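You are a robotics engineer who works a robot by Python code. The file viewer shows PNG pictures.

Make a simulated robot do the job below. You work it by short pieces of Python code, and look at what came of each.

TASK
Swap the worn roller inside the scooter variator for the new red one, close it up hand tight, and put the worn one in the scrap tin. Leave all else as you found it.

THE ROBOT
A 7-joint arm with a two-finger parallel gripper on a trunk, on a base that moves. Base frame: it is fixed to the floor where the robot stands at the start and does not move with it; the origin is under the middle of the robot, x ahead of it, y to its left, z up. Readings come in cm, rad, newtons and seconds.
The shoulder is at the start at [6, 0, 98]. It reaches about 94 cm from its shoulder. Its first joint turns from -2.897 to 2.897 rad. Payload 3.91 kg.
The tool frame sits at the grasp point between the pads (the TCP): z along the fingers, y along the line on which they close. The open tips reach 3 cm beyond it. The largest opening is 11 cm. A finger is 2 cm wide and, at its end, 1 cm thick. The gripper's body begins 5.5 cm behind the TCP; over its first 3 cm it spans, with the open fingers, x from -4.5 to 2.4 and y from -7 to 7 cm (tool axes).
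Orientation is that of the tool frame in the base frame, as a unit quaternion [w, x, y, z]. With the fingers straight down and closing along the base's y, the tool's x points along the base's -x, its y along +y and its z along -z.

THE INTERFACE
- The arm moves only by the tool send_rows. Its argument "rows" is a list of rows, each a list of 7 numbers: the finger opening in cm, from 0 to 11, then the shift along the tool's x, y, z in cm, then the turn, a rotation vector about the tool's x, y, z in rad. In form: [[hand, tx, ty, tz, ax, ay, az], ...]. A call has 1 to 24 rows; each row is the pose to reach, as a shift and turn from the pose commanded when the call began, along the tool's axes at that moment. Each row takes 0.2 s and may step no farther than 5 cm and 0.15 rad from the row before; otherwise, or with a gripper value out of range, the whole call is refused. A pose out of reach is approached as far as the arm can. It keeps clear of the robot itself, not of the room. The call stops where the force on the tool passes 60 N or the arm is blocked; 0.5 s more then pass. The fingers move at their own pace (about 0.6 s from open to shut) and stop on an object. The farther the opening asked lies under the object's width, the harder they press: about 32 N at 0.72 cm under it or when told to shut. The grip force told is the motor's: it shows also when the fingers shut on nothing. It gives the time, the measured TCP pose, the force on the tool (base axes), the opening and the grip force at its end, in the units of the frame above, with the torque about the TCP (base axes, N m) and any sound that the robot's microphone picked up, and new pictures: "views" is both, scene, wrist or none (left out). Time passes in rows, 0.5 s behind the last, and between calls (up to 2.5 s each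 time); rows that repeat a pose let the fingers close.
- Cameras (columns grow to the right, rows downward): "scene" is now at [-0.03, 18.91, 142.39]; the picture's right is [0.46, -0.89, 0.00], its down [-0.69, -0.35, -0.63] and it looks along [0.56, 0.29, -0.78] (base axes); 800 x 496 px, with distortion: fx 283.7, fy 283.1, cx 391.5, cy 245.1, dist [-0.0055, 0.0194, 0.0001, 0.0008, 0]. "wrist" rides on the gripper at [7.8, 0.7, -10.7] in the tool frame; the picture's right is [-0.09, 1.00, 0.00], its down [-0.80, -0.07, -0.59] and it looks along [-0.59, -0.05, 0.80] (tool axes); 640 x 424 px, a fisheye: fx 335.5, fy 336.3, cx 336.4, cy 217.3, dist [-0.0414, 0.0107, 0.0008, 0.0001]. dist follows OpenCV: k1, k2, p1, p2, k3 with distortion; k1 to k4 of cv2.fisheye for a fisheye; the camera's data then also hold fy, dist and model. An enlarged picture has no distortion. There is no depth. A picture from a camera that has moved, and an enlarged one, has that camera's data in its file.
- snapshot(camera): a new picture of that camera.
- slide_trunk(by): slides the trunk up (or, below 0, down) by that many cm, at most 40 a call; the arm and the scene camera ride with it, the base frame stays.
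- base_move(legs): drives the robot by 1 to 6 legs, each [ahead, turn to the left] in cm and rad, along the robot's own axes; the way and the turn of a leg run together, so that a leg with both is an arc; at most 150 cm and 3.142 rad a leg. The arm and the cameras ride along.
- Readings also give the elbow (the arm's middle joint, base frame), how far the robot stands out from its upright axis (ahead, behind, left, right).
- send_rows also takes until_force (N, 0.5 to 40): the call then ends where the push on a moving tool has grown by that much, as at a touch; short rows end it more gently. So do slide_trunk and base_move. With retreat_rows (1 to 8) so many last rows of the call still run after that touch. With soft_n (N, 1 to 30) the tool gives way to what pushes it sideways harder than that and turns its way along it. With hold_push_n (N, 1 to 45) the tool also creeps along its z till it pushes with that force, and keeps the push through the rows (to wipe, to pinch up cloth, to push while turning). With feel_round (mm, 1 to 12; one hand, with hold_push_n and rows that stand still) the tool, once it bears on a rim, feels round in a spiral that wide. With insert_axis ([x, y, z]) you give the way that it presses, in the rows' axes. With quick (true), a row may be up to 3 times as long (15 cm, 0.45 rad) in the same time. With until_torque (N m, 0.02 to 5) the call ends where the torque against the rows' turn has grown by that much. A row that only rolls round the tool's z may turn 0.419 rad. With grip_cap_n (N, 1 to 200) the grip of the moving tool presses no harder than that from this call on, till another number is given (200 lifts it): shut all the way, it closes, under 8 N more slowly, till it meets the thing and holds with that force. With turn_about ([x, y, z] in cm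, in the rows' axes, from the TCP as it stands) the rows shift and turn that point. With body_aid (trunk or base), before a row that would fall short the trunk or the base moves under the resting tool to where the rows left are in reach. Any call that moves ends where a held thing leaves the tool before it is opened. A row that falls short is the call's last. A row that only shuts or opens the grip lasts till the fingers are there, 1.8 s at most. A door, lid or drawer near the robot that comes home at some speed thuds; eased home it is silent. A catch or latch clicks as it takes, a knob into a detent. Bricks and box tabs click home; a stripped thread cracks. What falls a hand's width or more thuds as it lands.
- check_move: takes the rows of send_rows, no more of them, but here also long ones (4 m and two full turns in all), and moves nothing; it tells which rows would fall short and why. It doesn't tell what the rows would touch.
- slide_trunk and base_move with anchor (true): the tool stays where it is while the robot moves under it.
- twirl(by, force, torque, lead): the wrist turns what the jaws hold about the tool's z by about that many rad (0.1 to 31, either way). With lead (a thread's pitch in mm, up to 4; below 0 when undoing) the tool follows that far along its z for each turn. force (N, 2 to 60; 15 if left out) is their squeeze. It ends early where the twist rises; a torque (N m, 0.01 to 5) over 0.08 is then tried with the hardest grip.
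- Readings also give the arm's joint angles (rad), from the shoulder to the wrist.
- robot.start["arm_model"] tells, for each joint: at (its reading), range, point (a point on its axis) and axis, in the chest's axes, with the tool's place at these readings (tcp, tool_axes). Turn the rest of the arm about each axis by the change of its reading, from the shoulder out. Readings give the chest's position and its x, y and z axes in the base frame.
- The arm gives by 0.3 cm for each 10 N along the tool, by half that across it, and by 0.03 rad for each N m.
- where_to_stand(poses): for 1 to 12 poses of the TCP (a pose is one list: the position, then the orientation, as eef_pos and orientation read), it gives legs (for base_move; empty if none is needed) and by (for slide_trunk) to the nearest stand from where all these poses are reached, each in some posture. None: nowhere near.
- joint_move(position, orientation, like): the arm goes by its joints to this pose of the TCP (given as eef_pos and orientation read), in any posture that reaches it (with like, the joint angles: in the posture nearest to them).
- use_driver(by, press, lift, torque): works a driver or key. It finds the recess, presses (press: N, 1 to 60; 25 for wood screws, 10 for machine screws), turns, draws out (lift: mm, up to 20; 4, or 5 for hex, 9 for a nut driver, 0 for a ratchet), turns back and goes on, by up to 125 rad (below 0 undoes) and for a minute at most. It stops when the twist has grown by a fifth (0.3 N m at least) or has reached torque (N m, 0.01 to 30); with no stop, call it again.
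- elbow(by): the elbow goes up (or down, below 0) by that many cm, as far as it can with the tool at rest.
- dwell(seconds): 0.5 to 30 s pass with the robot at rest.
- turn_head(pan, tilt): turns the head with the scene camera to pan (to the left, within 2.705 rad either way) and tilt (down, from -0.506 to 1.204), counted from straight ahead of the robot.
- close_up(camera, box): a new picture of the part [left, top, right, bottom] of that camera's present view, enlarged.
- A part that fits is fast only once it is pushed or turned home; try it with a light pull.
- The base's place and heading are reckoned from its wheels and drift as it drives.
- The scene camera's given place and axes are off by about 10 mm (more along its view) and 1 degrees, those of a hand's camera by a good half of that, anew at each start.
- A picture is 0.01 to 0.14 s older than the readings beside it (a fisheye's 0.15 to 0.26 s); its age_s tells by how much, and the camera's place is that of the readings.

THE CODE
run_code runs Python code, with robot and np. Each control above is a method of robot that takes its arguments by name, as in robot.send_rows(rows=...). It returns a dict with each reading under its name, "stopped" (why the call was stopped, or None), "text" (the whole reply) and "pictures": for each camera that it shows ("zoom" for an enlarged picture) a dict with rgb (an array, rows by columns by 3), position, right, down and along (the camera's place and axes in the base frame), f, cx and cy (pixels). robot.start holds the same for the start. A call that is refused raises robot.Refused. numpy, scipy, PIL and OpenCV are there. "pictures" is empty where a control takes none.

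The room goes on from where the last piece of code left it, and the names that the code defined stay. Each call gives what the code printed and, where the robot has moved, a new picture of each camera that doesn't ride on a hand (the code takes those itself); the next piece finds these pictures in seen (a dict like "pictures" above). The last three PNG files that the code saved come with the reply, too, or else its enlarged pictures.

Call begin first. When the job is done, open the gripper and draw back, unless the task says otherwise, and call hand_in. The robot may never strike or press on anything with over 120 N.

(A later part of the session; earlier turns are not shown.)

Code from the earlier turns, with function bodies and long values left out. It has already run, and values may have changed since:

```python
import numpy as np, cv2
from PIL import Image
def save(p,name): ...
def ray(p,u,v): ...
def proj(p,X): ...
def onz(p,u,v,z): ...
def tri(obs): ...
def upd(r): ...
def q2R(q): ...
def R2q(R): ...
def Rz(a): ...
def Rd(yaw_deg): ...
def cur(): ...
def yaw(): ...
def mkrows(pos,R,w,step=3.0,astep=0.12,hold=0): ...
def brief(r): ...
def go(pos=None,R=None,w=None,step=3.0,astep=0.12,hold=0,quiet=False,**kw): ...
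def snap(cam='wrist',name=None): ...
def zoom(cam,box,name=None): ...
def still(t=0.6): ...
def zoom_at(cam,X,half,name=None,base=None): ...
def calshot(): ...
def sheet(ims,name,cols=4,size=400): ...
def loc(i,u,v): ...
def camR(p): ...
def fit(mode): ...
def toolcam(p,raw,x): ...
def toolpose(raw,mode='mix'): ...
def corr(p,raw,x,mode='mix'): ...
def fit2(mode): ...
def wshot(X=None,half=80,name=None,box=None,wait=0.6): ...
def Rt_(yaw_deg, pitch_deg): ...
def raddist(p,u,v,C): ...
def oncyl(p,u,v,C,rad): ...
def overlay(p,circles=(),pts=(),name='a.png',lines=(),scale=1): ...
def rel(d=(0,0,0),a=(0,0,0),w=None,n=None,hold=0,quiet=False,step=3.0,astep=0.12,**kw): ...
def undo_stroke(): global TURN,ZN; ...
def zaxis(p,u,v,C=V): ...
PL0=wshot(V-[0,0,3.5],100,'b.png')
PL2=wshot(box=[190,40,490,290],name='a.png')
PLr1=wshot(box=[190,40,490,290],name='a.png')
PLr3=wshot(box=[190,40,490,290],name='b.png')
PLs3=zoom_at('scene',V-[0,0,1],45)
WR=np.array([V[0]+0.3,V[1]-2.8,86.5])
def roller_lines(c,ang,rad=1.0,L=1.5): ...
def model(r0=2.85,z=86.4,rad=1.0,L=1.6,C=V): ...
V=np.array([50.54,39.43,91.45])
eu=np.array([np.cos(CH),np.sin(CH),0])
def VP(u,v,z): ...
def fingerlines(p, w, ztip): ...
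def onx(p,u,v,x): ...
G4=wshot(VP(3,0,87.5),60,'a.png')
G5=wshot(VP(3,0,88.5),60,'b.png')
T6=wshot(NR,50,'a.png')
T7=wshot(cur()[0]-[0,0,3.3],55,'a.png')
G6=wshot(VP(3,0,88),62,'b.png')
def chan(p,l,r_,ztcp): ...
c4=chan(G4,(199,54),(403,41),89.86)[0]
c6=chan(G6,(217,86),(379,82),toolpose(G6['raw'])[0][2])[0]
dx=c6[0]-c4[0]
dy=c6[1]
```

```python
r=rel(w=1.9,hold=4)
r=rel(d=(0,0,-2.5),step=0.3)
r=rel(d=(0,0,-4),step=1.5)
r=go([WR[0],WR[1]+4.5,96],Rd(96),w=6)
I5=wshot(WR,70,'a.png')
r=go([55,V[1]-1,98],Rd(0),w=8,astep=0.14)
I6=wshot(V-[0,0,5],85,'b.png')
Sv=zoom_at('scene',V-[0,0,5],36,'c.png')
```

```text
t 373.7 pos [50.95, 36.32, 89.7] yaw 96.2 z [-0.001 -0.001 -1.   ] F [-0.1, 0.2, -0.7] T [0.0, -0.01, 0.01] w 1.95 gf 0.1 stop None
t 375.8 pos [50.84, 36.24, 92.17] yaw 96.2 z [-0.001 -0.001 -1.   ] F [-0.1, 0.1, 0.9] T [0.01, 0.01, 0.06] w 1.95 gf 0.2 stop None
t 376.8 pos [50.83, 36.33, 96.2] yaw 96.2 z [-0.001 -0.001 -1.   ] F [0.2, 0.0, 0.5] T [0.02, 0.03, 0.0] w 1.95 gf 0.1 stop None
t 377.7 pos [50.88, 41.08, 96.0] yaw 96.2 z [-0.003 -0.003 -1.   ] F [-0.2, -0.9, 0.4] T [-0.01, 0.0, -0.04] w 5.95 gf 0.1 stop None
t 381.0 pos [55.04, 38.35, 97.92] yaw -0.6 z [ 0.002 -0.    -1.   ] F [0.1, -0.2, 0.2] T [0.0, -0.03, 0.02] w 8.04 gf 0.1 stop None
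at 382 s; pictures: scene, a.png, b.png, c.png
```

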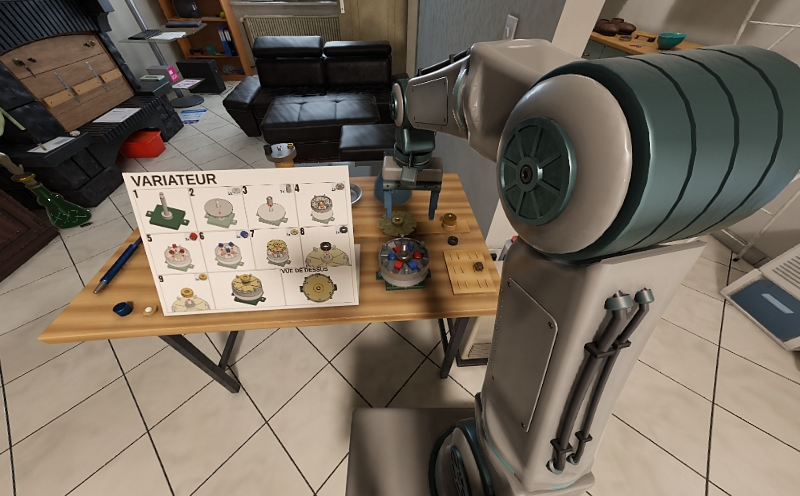

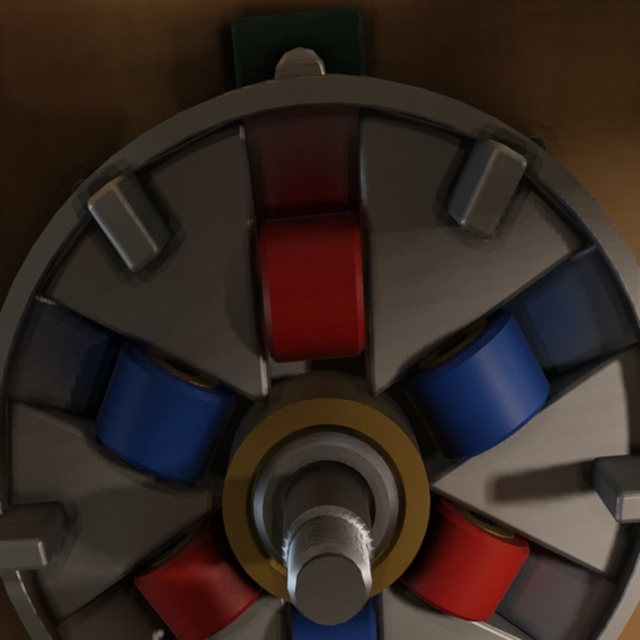

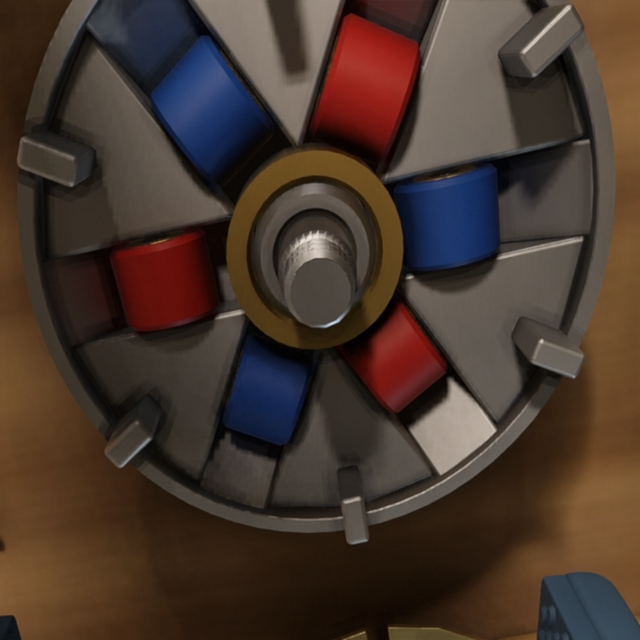

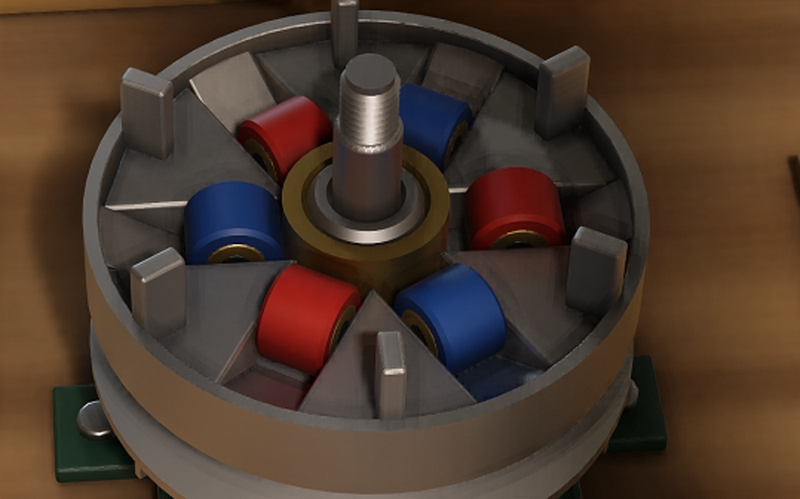

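```python
hubc=onz(I6,315,248,87.35); print(hubc, zaxis(I6,319,293))
for n,uv in dict(new=(163,282),b1=(212,110),r1=(366,88),b2=(447,219),r2=(392,358),b3=(265,392)).items():
    X=onz(I6,*uv,86.6); d=X-hubc; print(n,np.linalg.norm(d[:2]),np.degrees(np.arctan2(d[1],d[0])))
h5=onz(I5,326,501,87.35)
for n,uv in dict(new=(311,288),b1=(163,412),b2=(478,385)).items():
    X=onz(I5,*uv,86.6); d=X-h5; print(n,np.linalg.norm(d[:2]))
print('crease',(onz(G6,310,196,85.6)-V)@eu)
```

```text
[50.465 39.459 87.35 ] [50.522 39.414 91.514]
new 3.1743452434534727 -82.01014293028038
b1 2.9458853580539888 -143.2555942254674
r1 2.6803554913082905 155.1427173140614
b2 2.657477867593512 93.56472798396108
r2 2.790894139538071 32.96374210219018
b3 3.067427627117635 -24.296040899104895
new 3.038021448981424
b1 2.9526078684357704
b2 2.9392363211723667
crease 3.619729042018489
at 382 s; pictures: none, as the robot has not moved
```

```python
r=go(VP(3.3,0,97),Rd(96),w=1.9,astep=0.14)
r=go(VP(3.3,0,92.0),Rd(96),w=1.9,step=1)
G9=wshot(VP(3,0,87.5),60,'a.png'); print(toolpose(G9['raw'])[0])
```

```text
t 384.7 pos [50.88, 36.03, 97.19] yaw 96.2 z [ 0.001  0.001 -1.   ] F [-0.2, -0.9, 0.3] T [0.02, -0.01, -0.01] w 3.84 gf 0.0 stop None
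t 386.6 pos [50.83, 36.34, 91.91] yaw 95.8 z [-0.001 -0.001 -1.   ] F [0.3, -0.6, 0.5] T [-0.02, -0.04, -0.01] w 2.03 gf 0.1 stop None
[50.845 36.317 91.931]
at 387 s; pictures: scene, a.png
```

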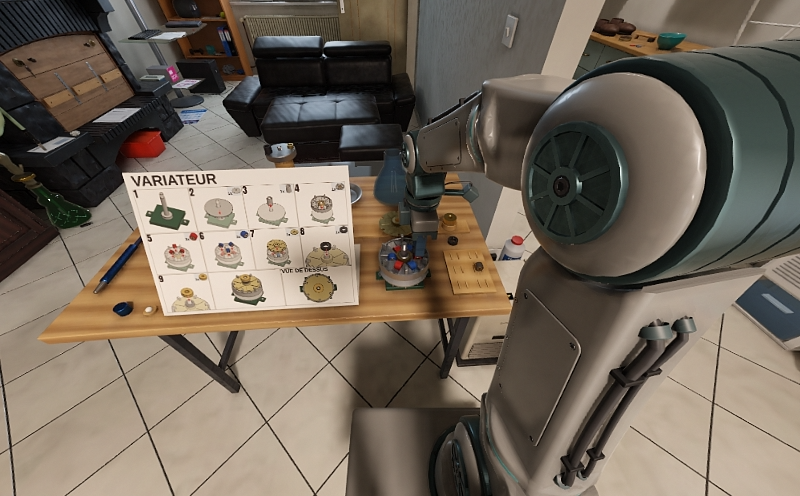

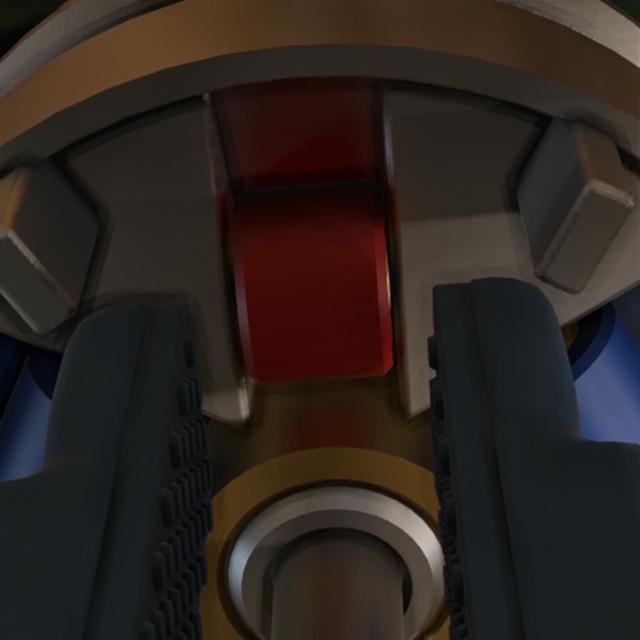

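```python
c9=chan(G9,(207,95),(384,86),91.95); print(c9,'roller',onz(G9['tool'],312,287,91.95-86.55))
dx=c9[0][0]-2.02; dy=c9[0][1]
r=rel(d=(dx,dy,0),w=1.85,hold=4)
r=rel(d=(0,0,1.95),step=0.15,until_force=2.5)
if not r['stopped']:
    r=rel(w=0.8,hold=6,grip_cap_n=10)
    r=rel(d=(0,0,-0.05),hold=1,quiet=True)
    r=rel(d=(-0.18,0,0),step=0.03,until_force=2.5)
    r=rel(d=(0,0,0.2),step=0.03,until_force=2)
    G10=wshot(VP(3,0,87.5),60,'a.png')
Sv=zoom_at('scene',VP(2,0,88),30,'c.png')
```

```text
(array([ 2.057, -0.049,  5.15 ]), np.float64(1.6834396562473504)) roller [-0.098 -0.073  5.4  ]
t 388.3 pos [50.83, 36.36, 91.92] yaw 95.8 z [-0.001 -0.001 -1.   ] F [0.3, -0.2, -0.6] T [-0.03, -0.01, -0.01] w 1.91 gf 0.1 stop None
t 391.2 pos [50.85, 36.12, 90.11] yaw 95.8 z [-0.001 -0.001 -1.   ] F [0.5, 0.0, 0.3] T [-0.01, 0.0, -0.01] w 1.91 gf 0.0 stop None
t 393.2 pos [50.86, 36.15, 90.08] yaw 95.8 z [-0.001 -0.001 -1.   ] F [1.2, 0.6, -0.2] T [-0.02, -0.01, 0.03] w 1.49 gf 9.5 stop None
t 395.2 pos [50.81, 36.36, 90.01] yaw 95.8 z [-0.001 -0.001 -1.   ] F [0.3, -0.1, -0.7] T [-0.01, -0.01, -0.02] w 1.49 gf 9.2 stop None
t 396.7 pos [50.81, 36.37, 90.01] yaw 95.8 z [-0.001 -0.001 -1.   ] F [-1.0, 0.5, 0.1] T [-0.03, -0.02, 0.02] w 1.49 gf 9.9 stop stopped in row 5: the force on the tool changed by as much as was asked; the commanded pose now lies on the row's line, as far along as the tool got
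at 397 s; pictures: scene, a.png, c.png
```

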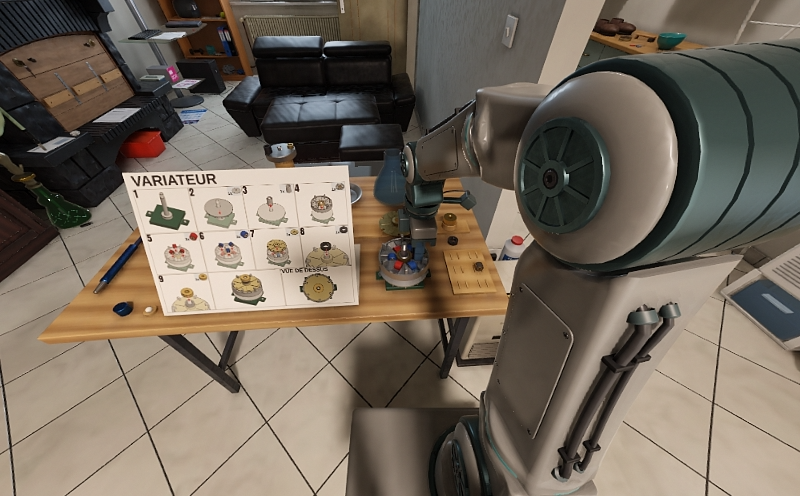

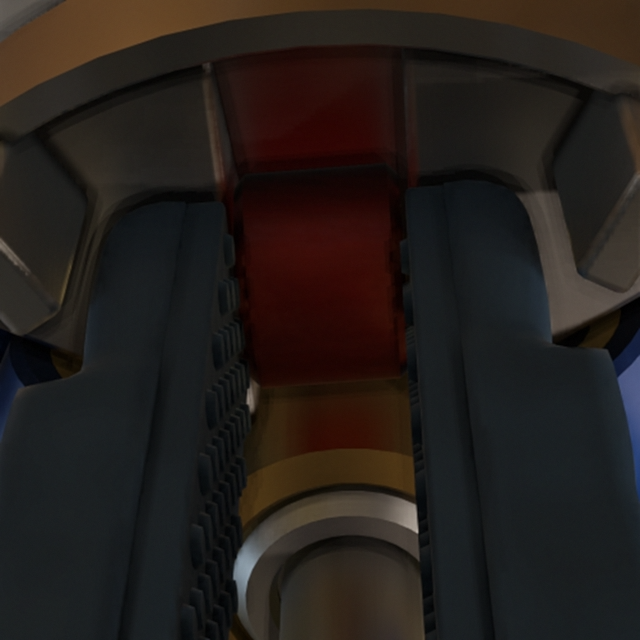

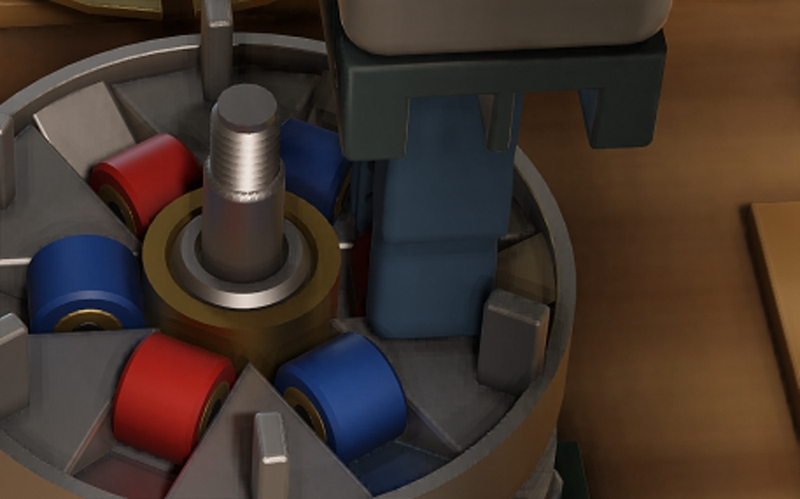

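```python
r=rel(w=1.85,hold=4)
r=rel(d=(0,0,-2.5),step=0.3)
r=rel(d=(0,0,-4),step=1.5)
r=go([57,V[1]-0.5,98],Rd(0),w=8,astep=0.14)
I7=wshot(V-[0,0,5],72,'b.png')
Sv=zoom_at('scene',V-[0,0,5],36,'c.png')
```

```text
t 398.4 pos [50.82, 36.38, 90.0] yaw 95.8 z [-0.001 -0.001 -1.   ] F [-0.1, -0.2, -0.2] T [0.0, -0.05, 0.01] w 1.84 gf 0.1 stop None
t 400.5 pos [50.78, 36.49, 92.52] yaw 95.8 z [-0.001 -0.001 -1.   ] F [-0.8, -0.3, -0.9] T [-0.01, -0.02, 0.04] w 1.84 gf 0.1 stop None
t 401.6 pos [50.84, 36.37, 96.42] yaw 95.8 z [-0.001 -0.001 -1.   ] F [-0.3, -0.4, 0.0] T [0.0, 0.02, 0.0] w 1.84 gf 0.1 stop None
t 404.3 pos [57.04, 39.03, 98.02] yaw -0.1 z [-0.008 -0.004 -1.   ] F [-0.1, -1.1, 0.5] T [0.03, 0.01, 0.01] w 8.06 gf 0.0 stop None
at 405 s; pictures: scene, b.png, c.png
```

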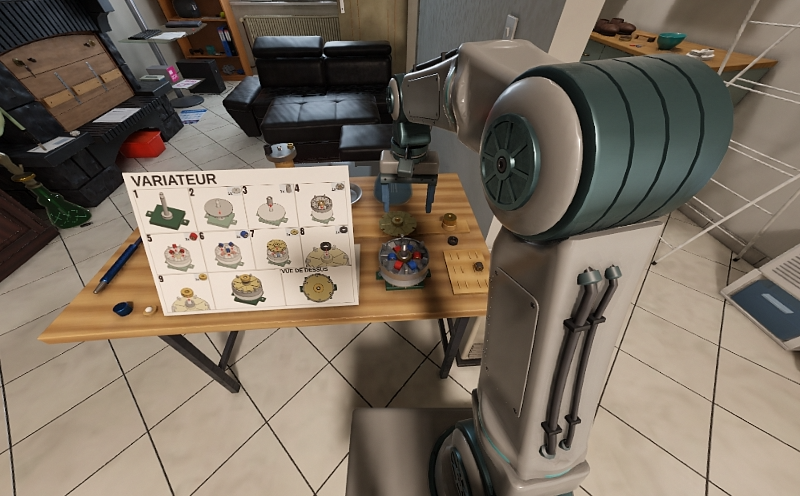

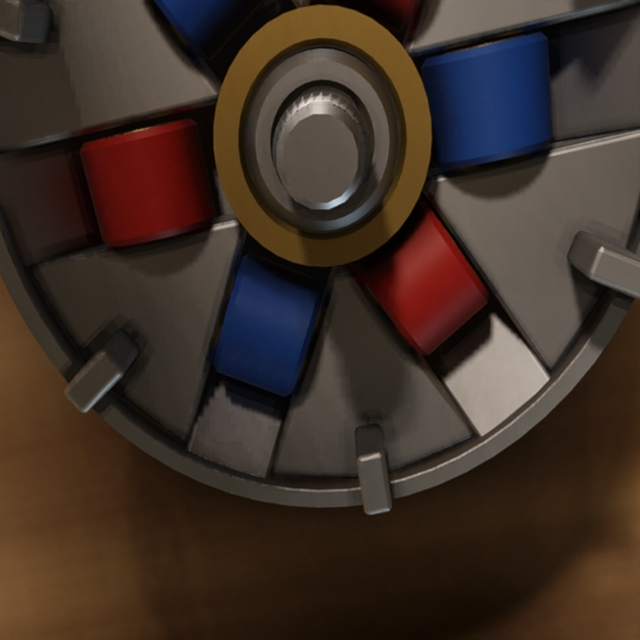

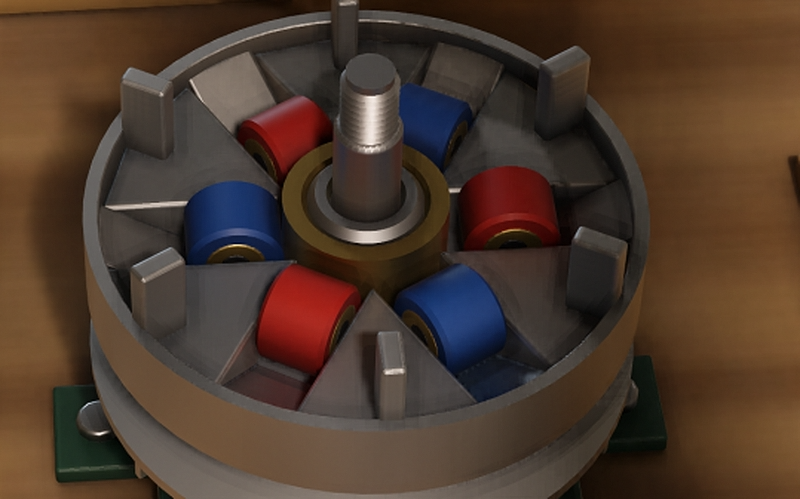

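```python
PP=np.array([66.42,41.2,86.12])
r=go([PP[0]-1,PP[1],97],Rd(0),w=4.0,quiet=True)
r=go([PP[0],PP[1],90],Rd(0),w=4.0,step=2)
r=go([PP[0],PP[1],86.8],Rd(0),w=4.0,step=1,until_force=3)
r=rel(d=(0,0,1.1),step=0.08,until_force=2)
r=rel(d=(0,0,-0.12),hold=1)
P6=wshot(box=[190,40,490,290],name='a.png')
def hubfit(p,ztool,rad,init=(0,0),show=None):
    pass
overlay(P6['tool'],[([0,0,2.2],1.5),([0,0,2.2],0.75)],name='b.png',scale=1.5);
```

```text
t 407.4 pos [66.41, 41.09, 90.01] yaw -0.0 z [-0.006  0.    -1.   ] F [0.3, -0.4, 0.3] T [-0.02, 0.01, -0.02] w 4.44 gf 0.1 stop None
t 409.6 pos [66.37, 41.29, 86.7] yaw -0.0 z [ 0.008  0.    -1.   ] F [0.6, -0.6, -0.1] T [-0.01, 0.0, -0.01] w 4.16 gf 0.0 stop None
t 412.5 pos [66.48, 41.32, 86.08] yaw -0.0 z [ 0.002  0.    -1.   ] F [0.3, -0.5, 0.3] T [0.04, 0.01, 0.0] w 4.46 gf 0.0 stop stopped in row 12: the force on the tool changed by as much as was asked; the commanded pose now lies on the row's line, as far along as the tool got
t 413.0 pos [66.34, 41.29, 86.17] yaw -0.0 z [ 0.004  0.    -1.   ] F [-0.1, 0.8, -0.2] T [0.01, 0.0, -0.01] w 4.17 gf 0.1 stop None
at 414 s; pictures: scene, a.png, b.png
```

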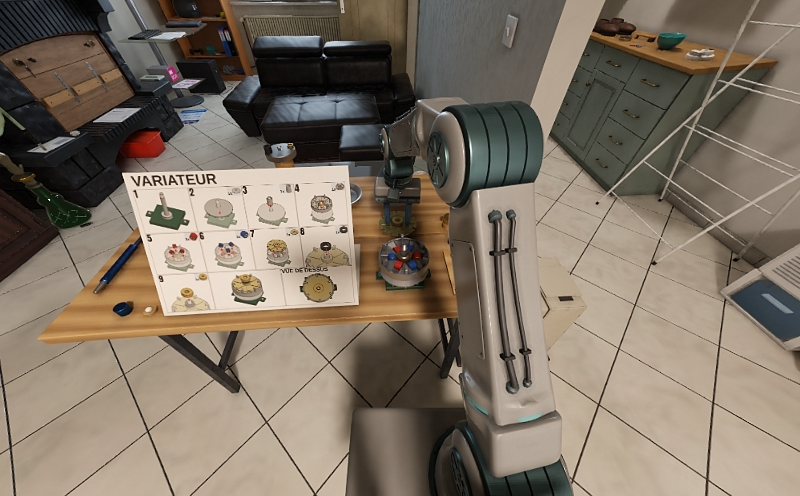

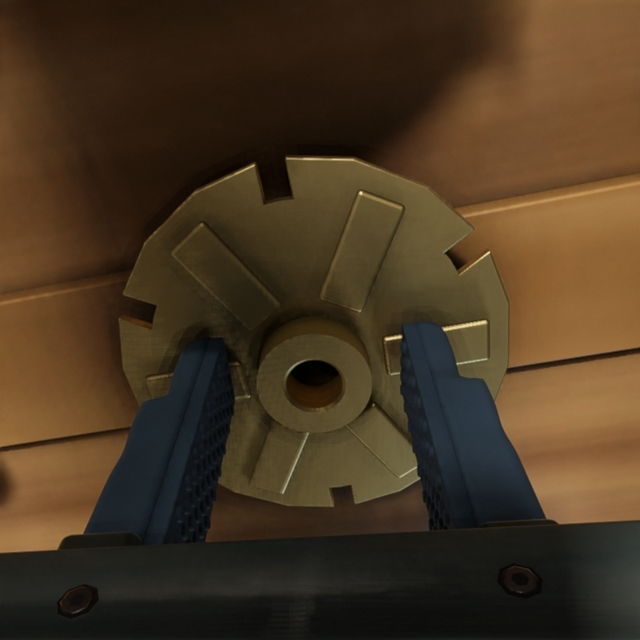

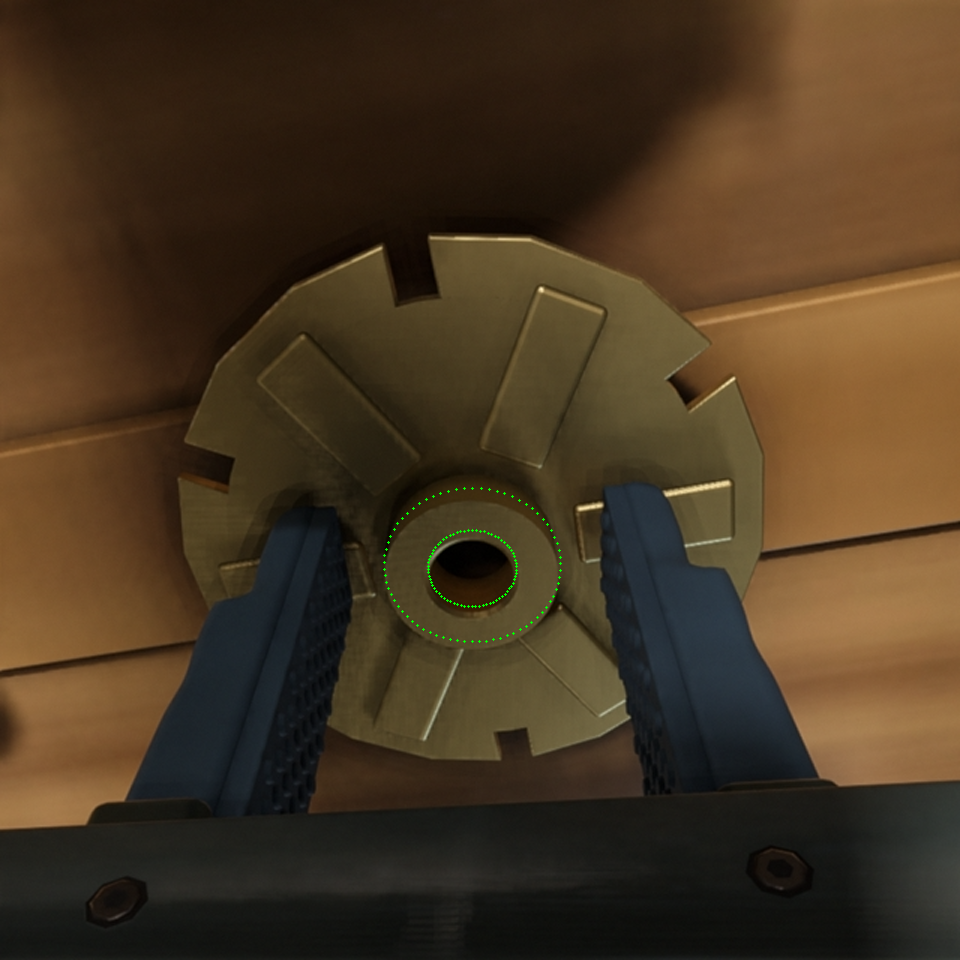

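```python
d=onz(P6['tool'],315,384,2.2)-onz(PLr3['tool'],316,379,2.2); print(d, onz(P6['tool'],315,384,2.2))
r=rel(d=(d[0],d[1],0),hold=1)
r=rel(w=2.0,hold=6,grip_cap_n=25)
r=rel(d=(0,0,-1.5),step=0.3)
P7=wshot(box=[190,40,490,290],name='a.png')
r=rel(d=(0,0,-9.5),step=2)
r=go([V[0]-0.08,V[1],97],Rd(0),step=2)
r=go([V[0]-0.08,V[1],95.25],Rd(0),step=0.5)
P8=wshot(box=[190,40,490,290],name='b.png'); Ps8=zoom_at('scene',V-[0,0,1],45)
Image.fromarray(np.hstack([PLr3['rgb'],P8['rgb']]).astype(np.uint8)).save('b.png')
Image.fromarray(np.vstack([PLs3['rgb'],Ps8['rgb']]).astype(np.uint8)).save('c.png')
```

```text
[-0.145 -0.037  0.   ] [-0.135  0.002  2.2  ]
t 414.5 pos [66.46, 41.29, 86.1] yaw -0.0 z [ 0.002  0.    -1.   ] F [0.0, -0.1, -0.5] T [0.01, -0.02, -0.02] w 4.17 gf 0.1 stop None
t 416.5 pos [66.47, 41.3, 86.08] yaw -0.0 z [ 0.002  0.    -1.   ] F [-0.3, -0.4, -0.1] T [0.0, 0.0, 0.01] w 2.94 gf 26.3 stop None
t 417.9 pos [66.54, 41.25, 87.55] yaw 0.0 z [ 0.002 -0.002 -1.   ] F [0.3, -0.1, -1.3] T [0.03, 0.03, 0.01] w 2.94 gf 25.5 stop None
t 419.9 pos [66.38, 41.19, 97.24] yaw -0.0 z [ 0.002  0.    -1.   ] F [-0.4, -0.3, -2.8] T [0.05, -0.01, -0.02] w 2.94 gf 25.9 stop None
t 422.2 pos [50.66, 39.49, 96.92] yaw 0.0 z [ 0.002 -0.002 -1.   ] F [-0.4, 0.0, -0.6] T [0.03, 0.01, -0.01] w 2.94 gf 25.7 stop None
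t 423.2 pos [50.32, 39.37, 95.25] yaw 0.0 z [ 0.002 -0.002 -1.   ] F [0.1, -0.4, -1.7] T [0.02, -0.01, 0.03] w 2.94 gf 25.4 stop None
at 424 s; pictures: scene, a.png, b.png, c.png
```

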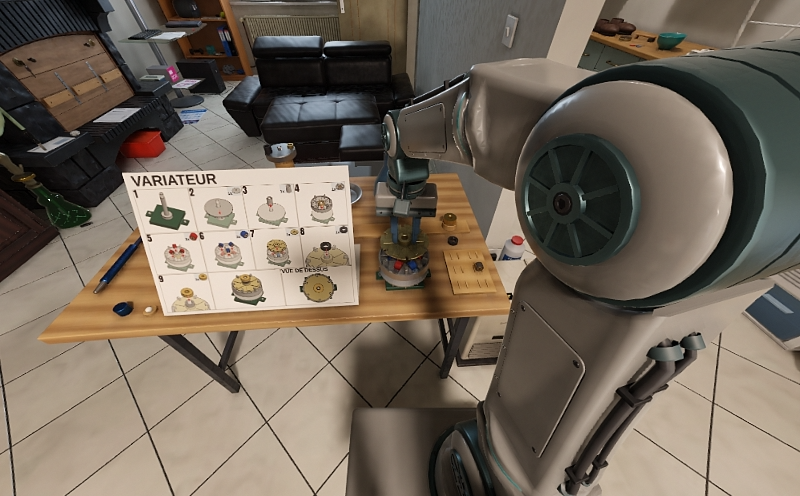

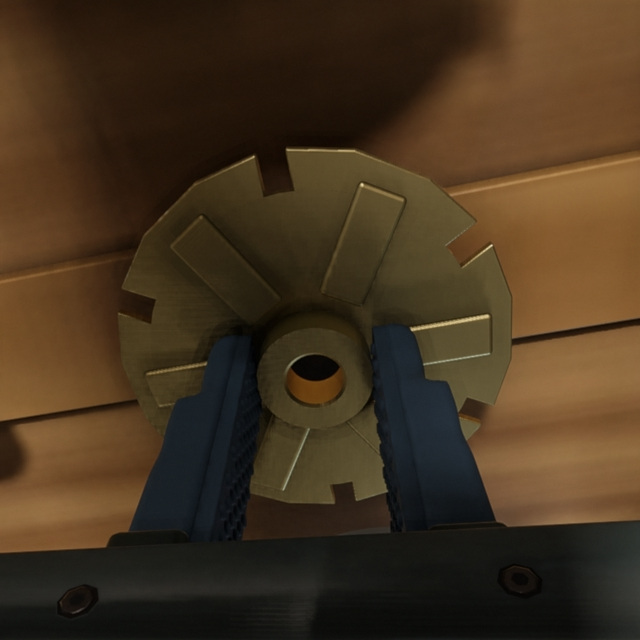

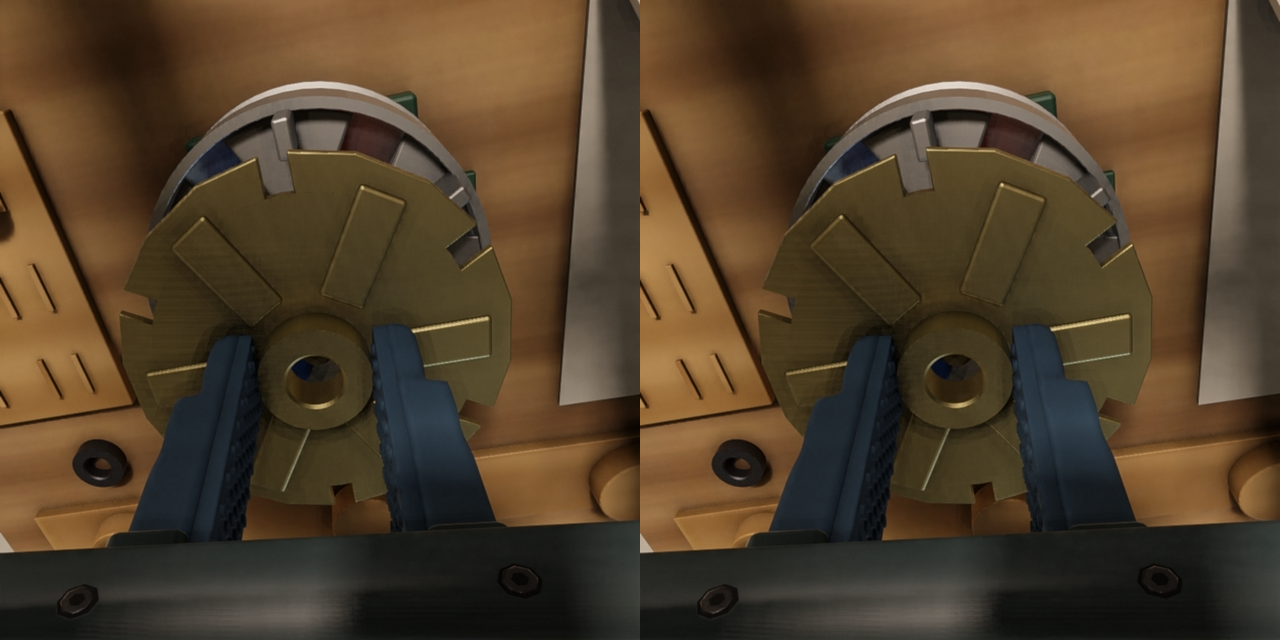

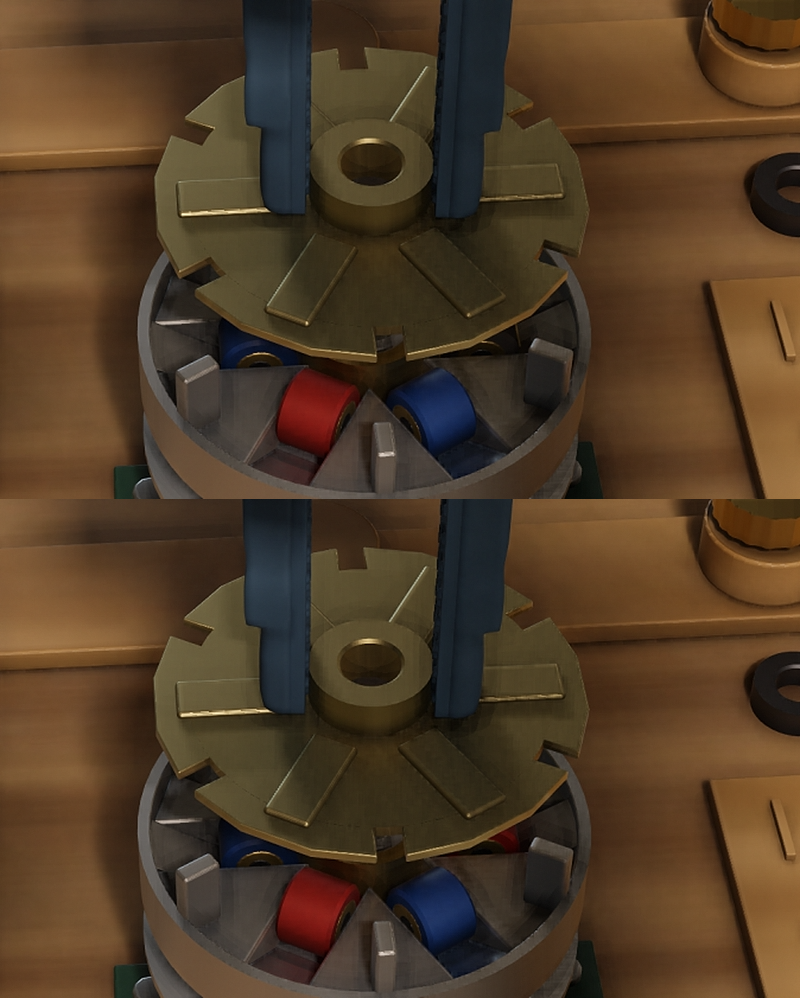

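```python
r=rel(d=(-0.04,0,0),hold=1)
r=rel(d=(0,0,1.6),step=0.1,until_force=3)
if not r['stopped']:
    r=rel(d=(0,0,1.3),step=0.1,until_force=3)
P9=wshot(box=[190,40,490,290]); Ps9=zoom_at('scene',V-[0,0,3],45,'c.png')
Image.fromarray(np.hstack([PLr1['rgb'],P9['rgb']]).astype(np.uint8)).save('b.png')
```

```text
t 424.6 pos [50.37, 39.34, 95.29] yaw -0.1 z [ 0.002 -0.002 -1.   ] F [0.2, -0.7, -2.2] T [0.0, 0.02, -0.01] w 2.94 gf 26.0 stop None
t 428.2 pos [50.42, 39.38, 93.56] yaw 0.0 z [ 0.002 -0.002 -1.   ] F [-0.2, -0.3, -2.3] T [0.0, -0.01, -0.02] w 2.94 gf 25.7 stop None
t 431.5 pos [50.44, 39.55, 92.39] yaw -0.0 z [ 0.  0. -1.] F [0.1, 0.2, -1.6] T [0.0, -0.05, 0.0] w 2.94 gf 26.1 stop stopped in row 13: the force on the tool changed by as much as was asked; the commanded pose now lies on the row's line, as far along as the tool got
at 432 s; pictures: scene, c.png, b.png
```

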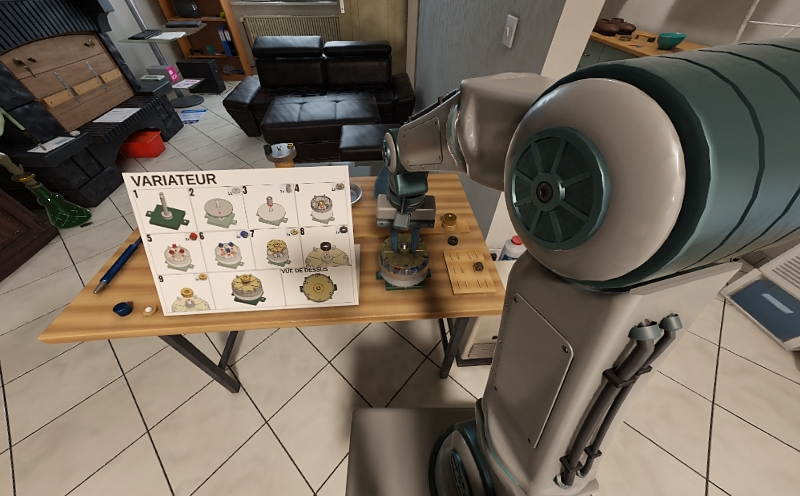

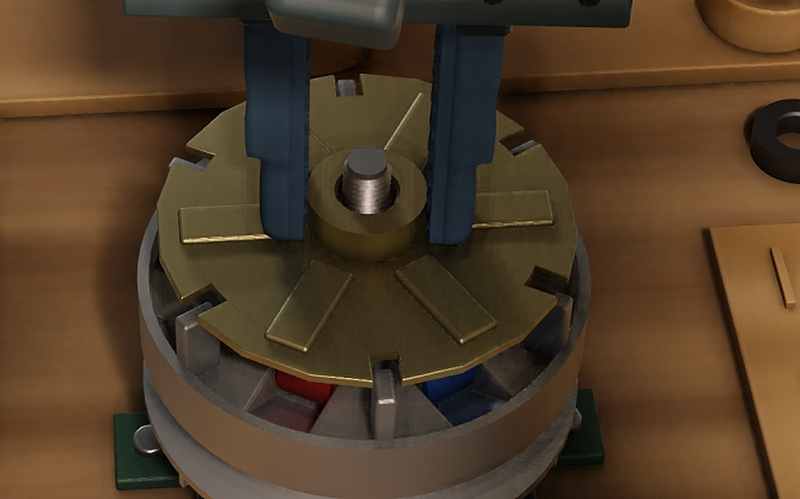

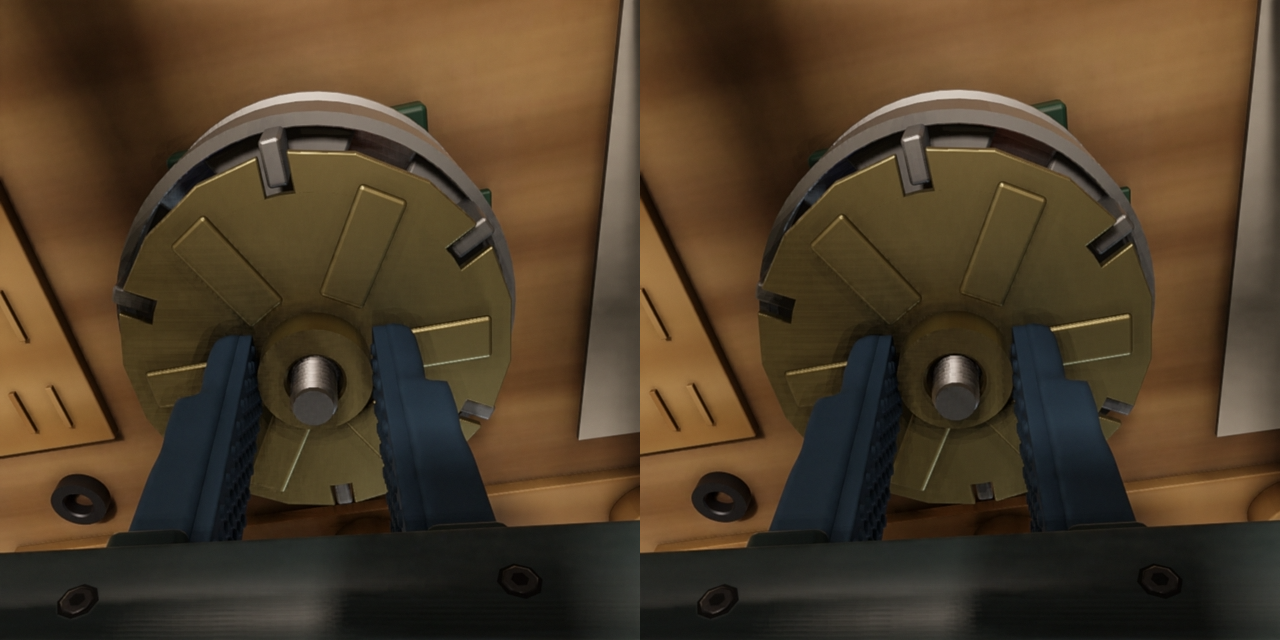

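```python
r=rel(d=(0,0,-0.12),hold=1,quiet=True)
r=rel(d=(0,0.035,0),a=(0,0,0.005),hold=2)
r=rel(d=(0,0,1.6),step=0.08,until_force=3.5)
P10=wshot(box=[190,40,490,290]); Ps10=zoom_at('scene',V-[0,0,3],45,'c.png')
Image.fromarray(np.hstack([PL2['rgb'],P10['rgb']]).astype(np.uint8)).save('b.png')
```

```text
t 433.3 pos [50.47, 39.49, 92.54] yaw -0.0 z [ 0.  0. -1.] F [0.6, -0.3, -1.5] T [0.0, 0.01, -0.01] w 2.94 gf 25.5 stop None
t 437.7 pos [50.4, 39.36, 91.18] yaw -0.0 z [ 0.  0. -1.] F [-0.8, -0.1, -1.6] T [0.0, 0.02, 0.0] w 2.94 gf 25.4 stop stopped in row 20: the force on the tool changed by as much as was asked; the commanded pose now lies on the row's line, as far along as the tool got
at 438 s; pictures: scene, c.png, b.png
```

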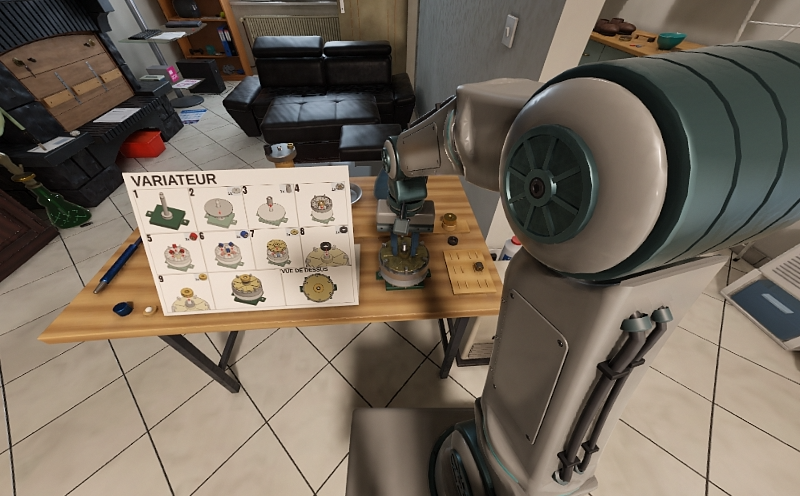

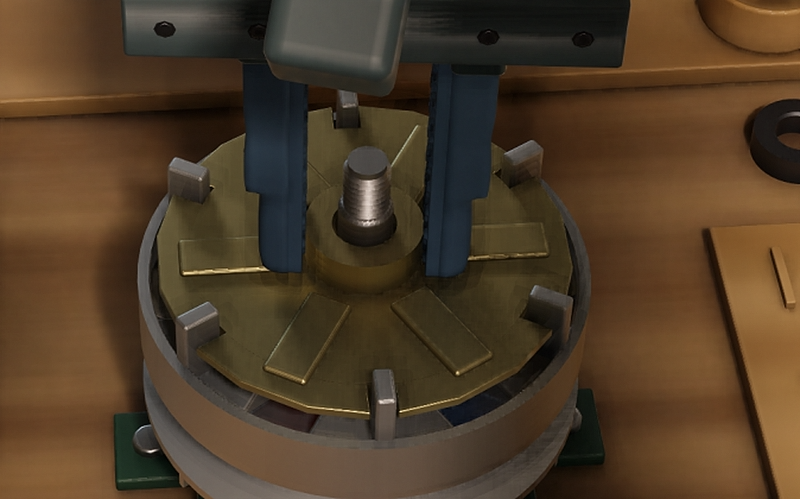

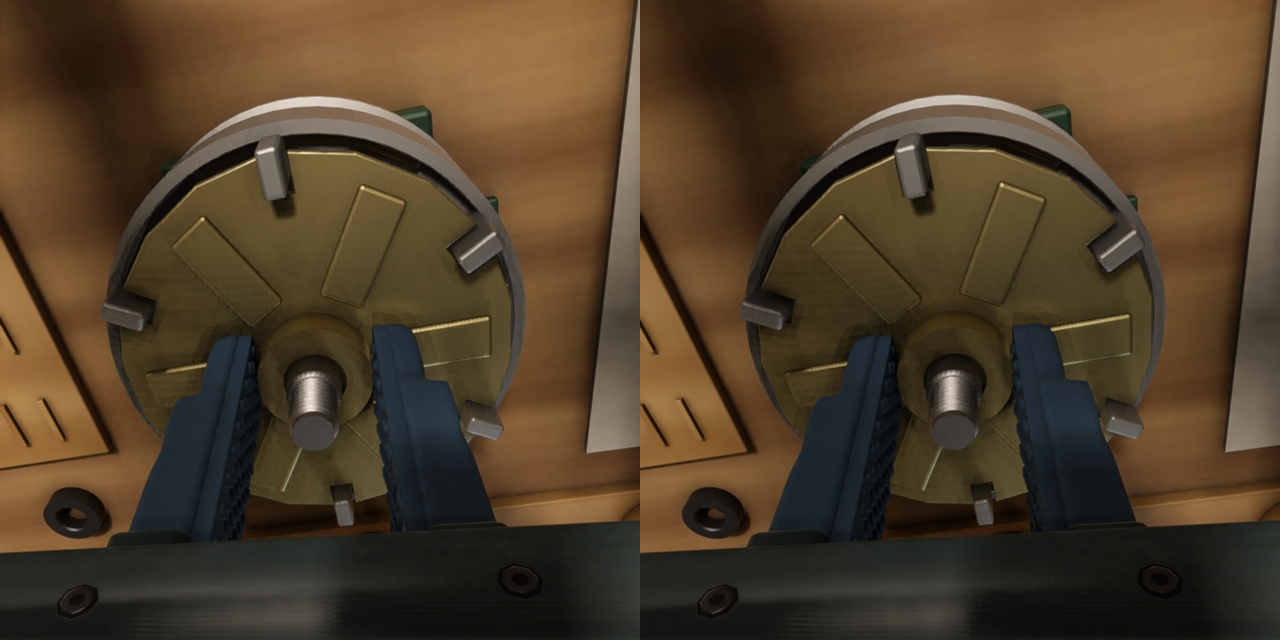

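```python
r=rel(d=(0,0,0.08),hold=3)
r=rel(w=4.0,hold=3)
r=rel(d=(0,0,-5),step=1)
PLb=wshot(V-[0,0,3.5],100)
Image.fromarray(np.hstack([PL0['rgb'],PLb['rgb']]).astype(np.uint8)).save('a.png')
SPP=np.array([62.33,26.17,83.1])
r=go([SPP[0],SPP[1],96],Rd(0),w=4.0,quiet=True)
r=go([SPP[0],SPP[1],84.5],Rd(0),w=4.0,step=2)
Q6=wshot(SPP-[0,0,2.2],60,'b.png'); print(toolpose(Q6['raw'])[0])
```

```text
t 439.2 pos [50.39, 39.32, 91.15] yaw -0.0 z [ 0.002  0.    -1.   ] F [2.1, 0.4, 0.3] T [0.0, -0.05, 0.0] w 2.94 gf 26.2 stop None
t 440.4 pos [50.43, 39.45, 91.12] yaw -0.1 z [-0.006  0.    -1.   ] F [-0.2, -1.4, 2.6] T [-0.01, -0.01, 0.01] w 4.03 gf 0.1 stop None
t 441.9 pos [50.3, 39.3, 96.1] yaw -0.1 z [-0.006  0.    -1.   ] F [-0.1, 0.9, 0.7] T [0.0, 0.03, -0.01] w 4.02 gf 0.0 stop None
t 445.7 pos [62.12, 26.16, 84.4] yaw -0.0 z [ 0.002  0.002 -1.   ] F [0.4, -0.4, 0.1] T [-0.01, 0.0, -0.01] w 4.02 gf 0.0 stop None
[62.241 26.225 84.424]
at 446 s; pictures: scene, a.png, b.png
```

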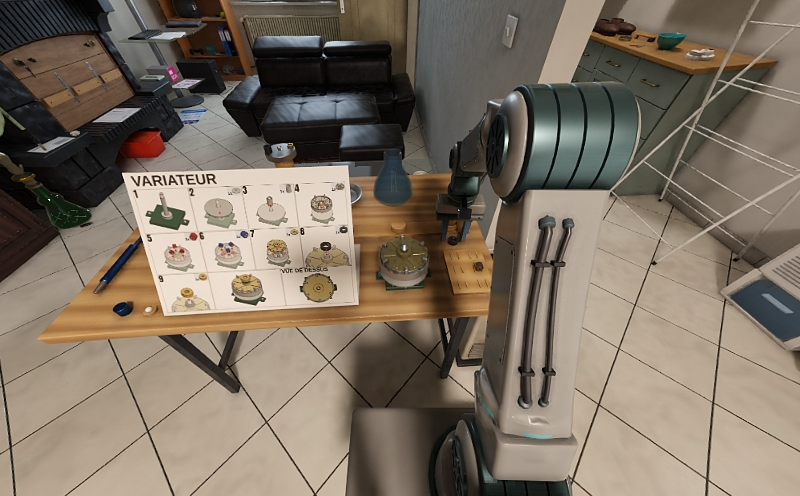

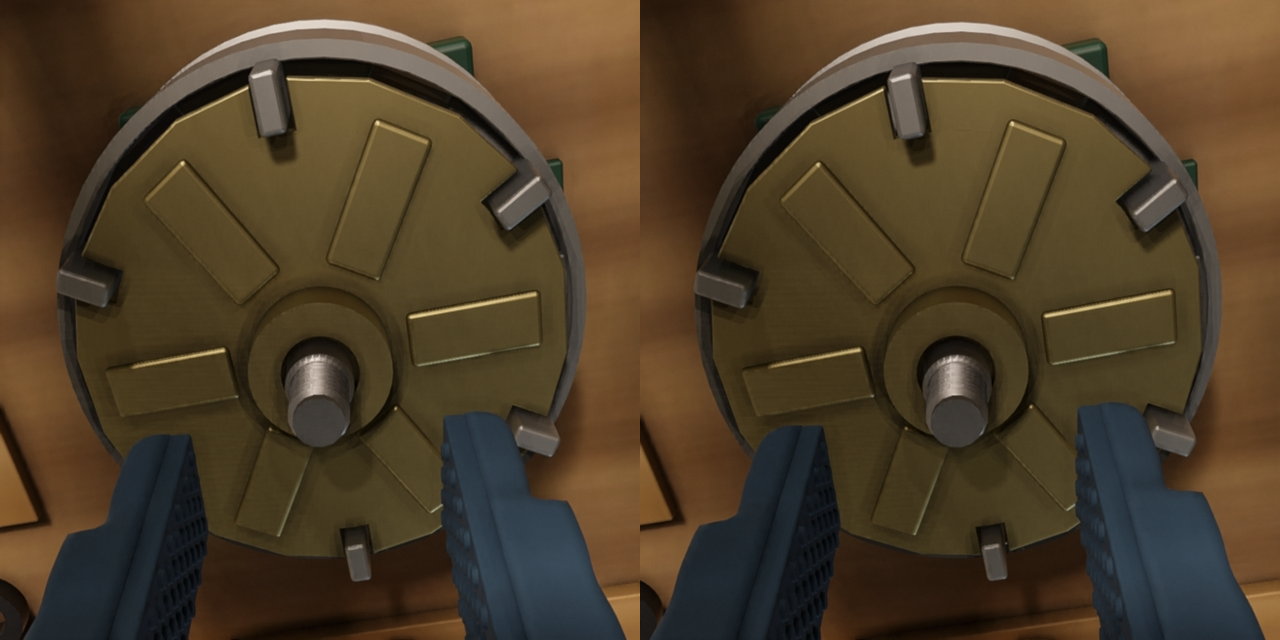

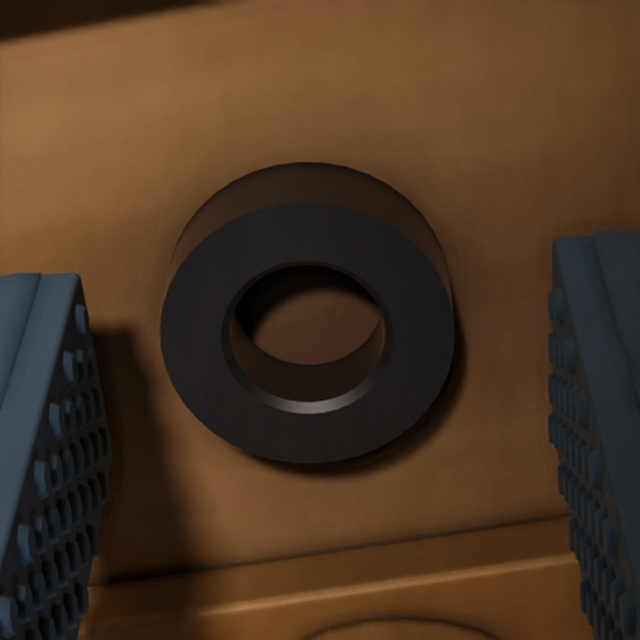

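```python
e=onz(Q6['tool'],308,338,3.47); print(e)
r=rel(d=(e[0],e[1],0),hold=1)
r=rel(d=(0,0,1.25),step=0.12,until_force=2.5)
if r['stopped']: rel(d=(0,0,-0.15),hold=1)
r=rel(w=1.8,hold=8,grip_cap_n=12)
r=rel(d=(0,0,-1.5),step=0.3)
r=rel(d=(0,0,-12),step=2)
r=go([V[0]-0.03,V[1],96.7],Rd(0),step=2)
r=go([V[0]-0.03,V[1],95.2],Rd(0),step=0.5)
Q7=wshot(cur()[0]-[0,0,3],70,'a.png'); print(toolpose(Q7['raw'])[0])
Sv=zoom_at('scene',V-[0,0,0],30,'b.png')
```

```text
[-0.09  -0.148  3.47 ]
t 446.9 pos [62.43, 26.09, 84.47] yaw -0.0 z [ 0.002  0.002 -1.   ] F [0.0, 0.2, -0.5] T [0.02, 0.01, 0.01] w 4.02 gf 0.0 stop None
t 449.5 pos [62.32, 26.14, 83.07] yaw -0.0 z [ 0.002  0.002 -1.   ] F [-0.1, 0.4, -0.3] T [-0.03, 0.01, -0.03] w 4.02 gf 0.1 stop None
t 452.8 pos [62.33, 26.16, 83.04] yaw -0.0 z [ 0.002  0.    -1.   ] F [-0.4, -0.7, 1.4] T [-0.02, 0.03, -0.03] w 2.72 gf 9.9 stop None
t 454.3 pos [62.37, 26.14, 84.61] yaw -0.0 z [ 0.002  0.    -1.   ] F [0.1, 0.8, 0.0] T [0.01, -0.01, -0.01] w 2.72 gf 9.3 stop None
t 456.0 pos [62.34, 26.18, 96.67] yaw 0.0 z [ 0.006 -0.002 -1.   ] F [-0.2, 0.2, -0.1] T [-0.03, 0.0, -0.03] w 2.72 gf 9.4 stop None
t 458.9 pos [50.55, 39.44, 96.66] yaw -0.0 z [-0.004  0.    -1.   ] F [-0.6, 0.4, -0.6] T [0.01, -0.01, 0.01] w 2.72 gf 9.4 stop None
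t 460.0 pos [50.53, 39.41, 95.19] yaw -0.0 z [ 0.002  0.    -1.   ] F [0.5, -0.3, 0.5] T [0.03, 0.02, 0.01] w 2.72 gf 9.4 stop None
[50.558 39.46  95.193]
at 461 s; pictures: scene, a.png, b.png
```

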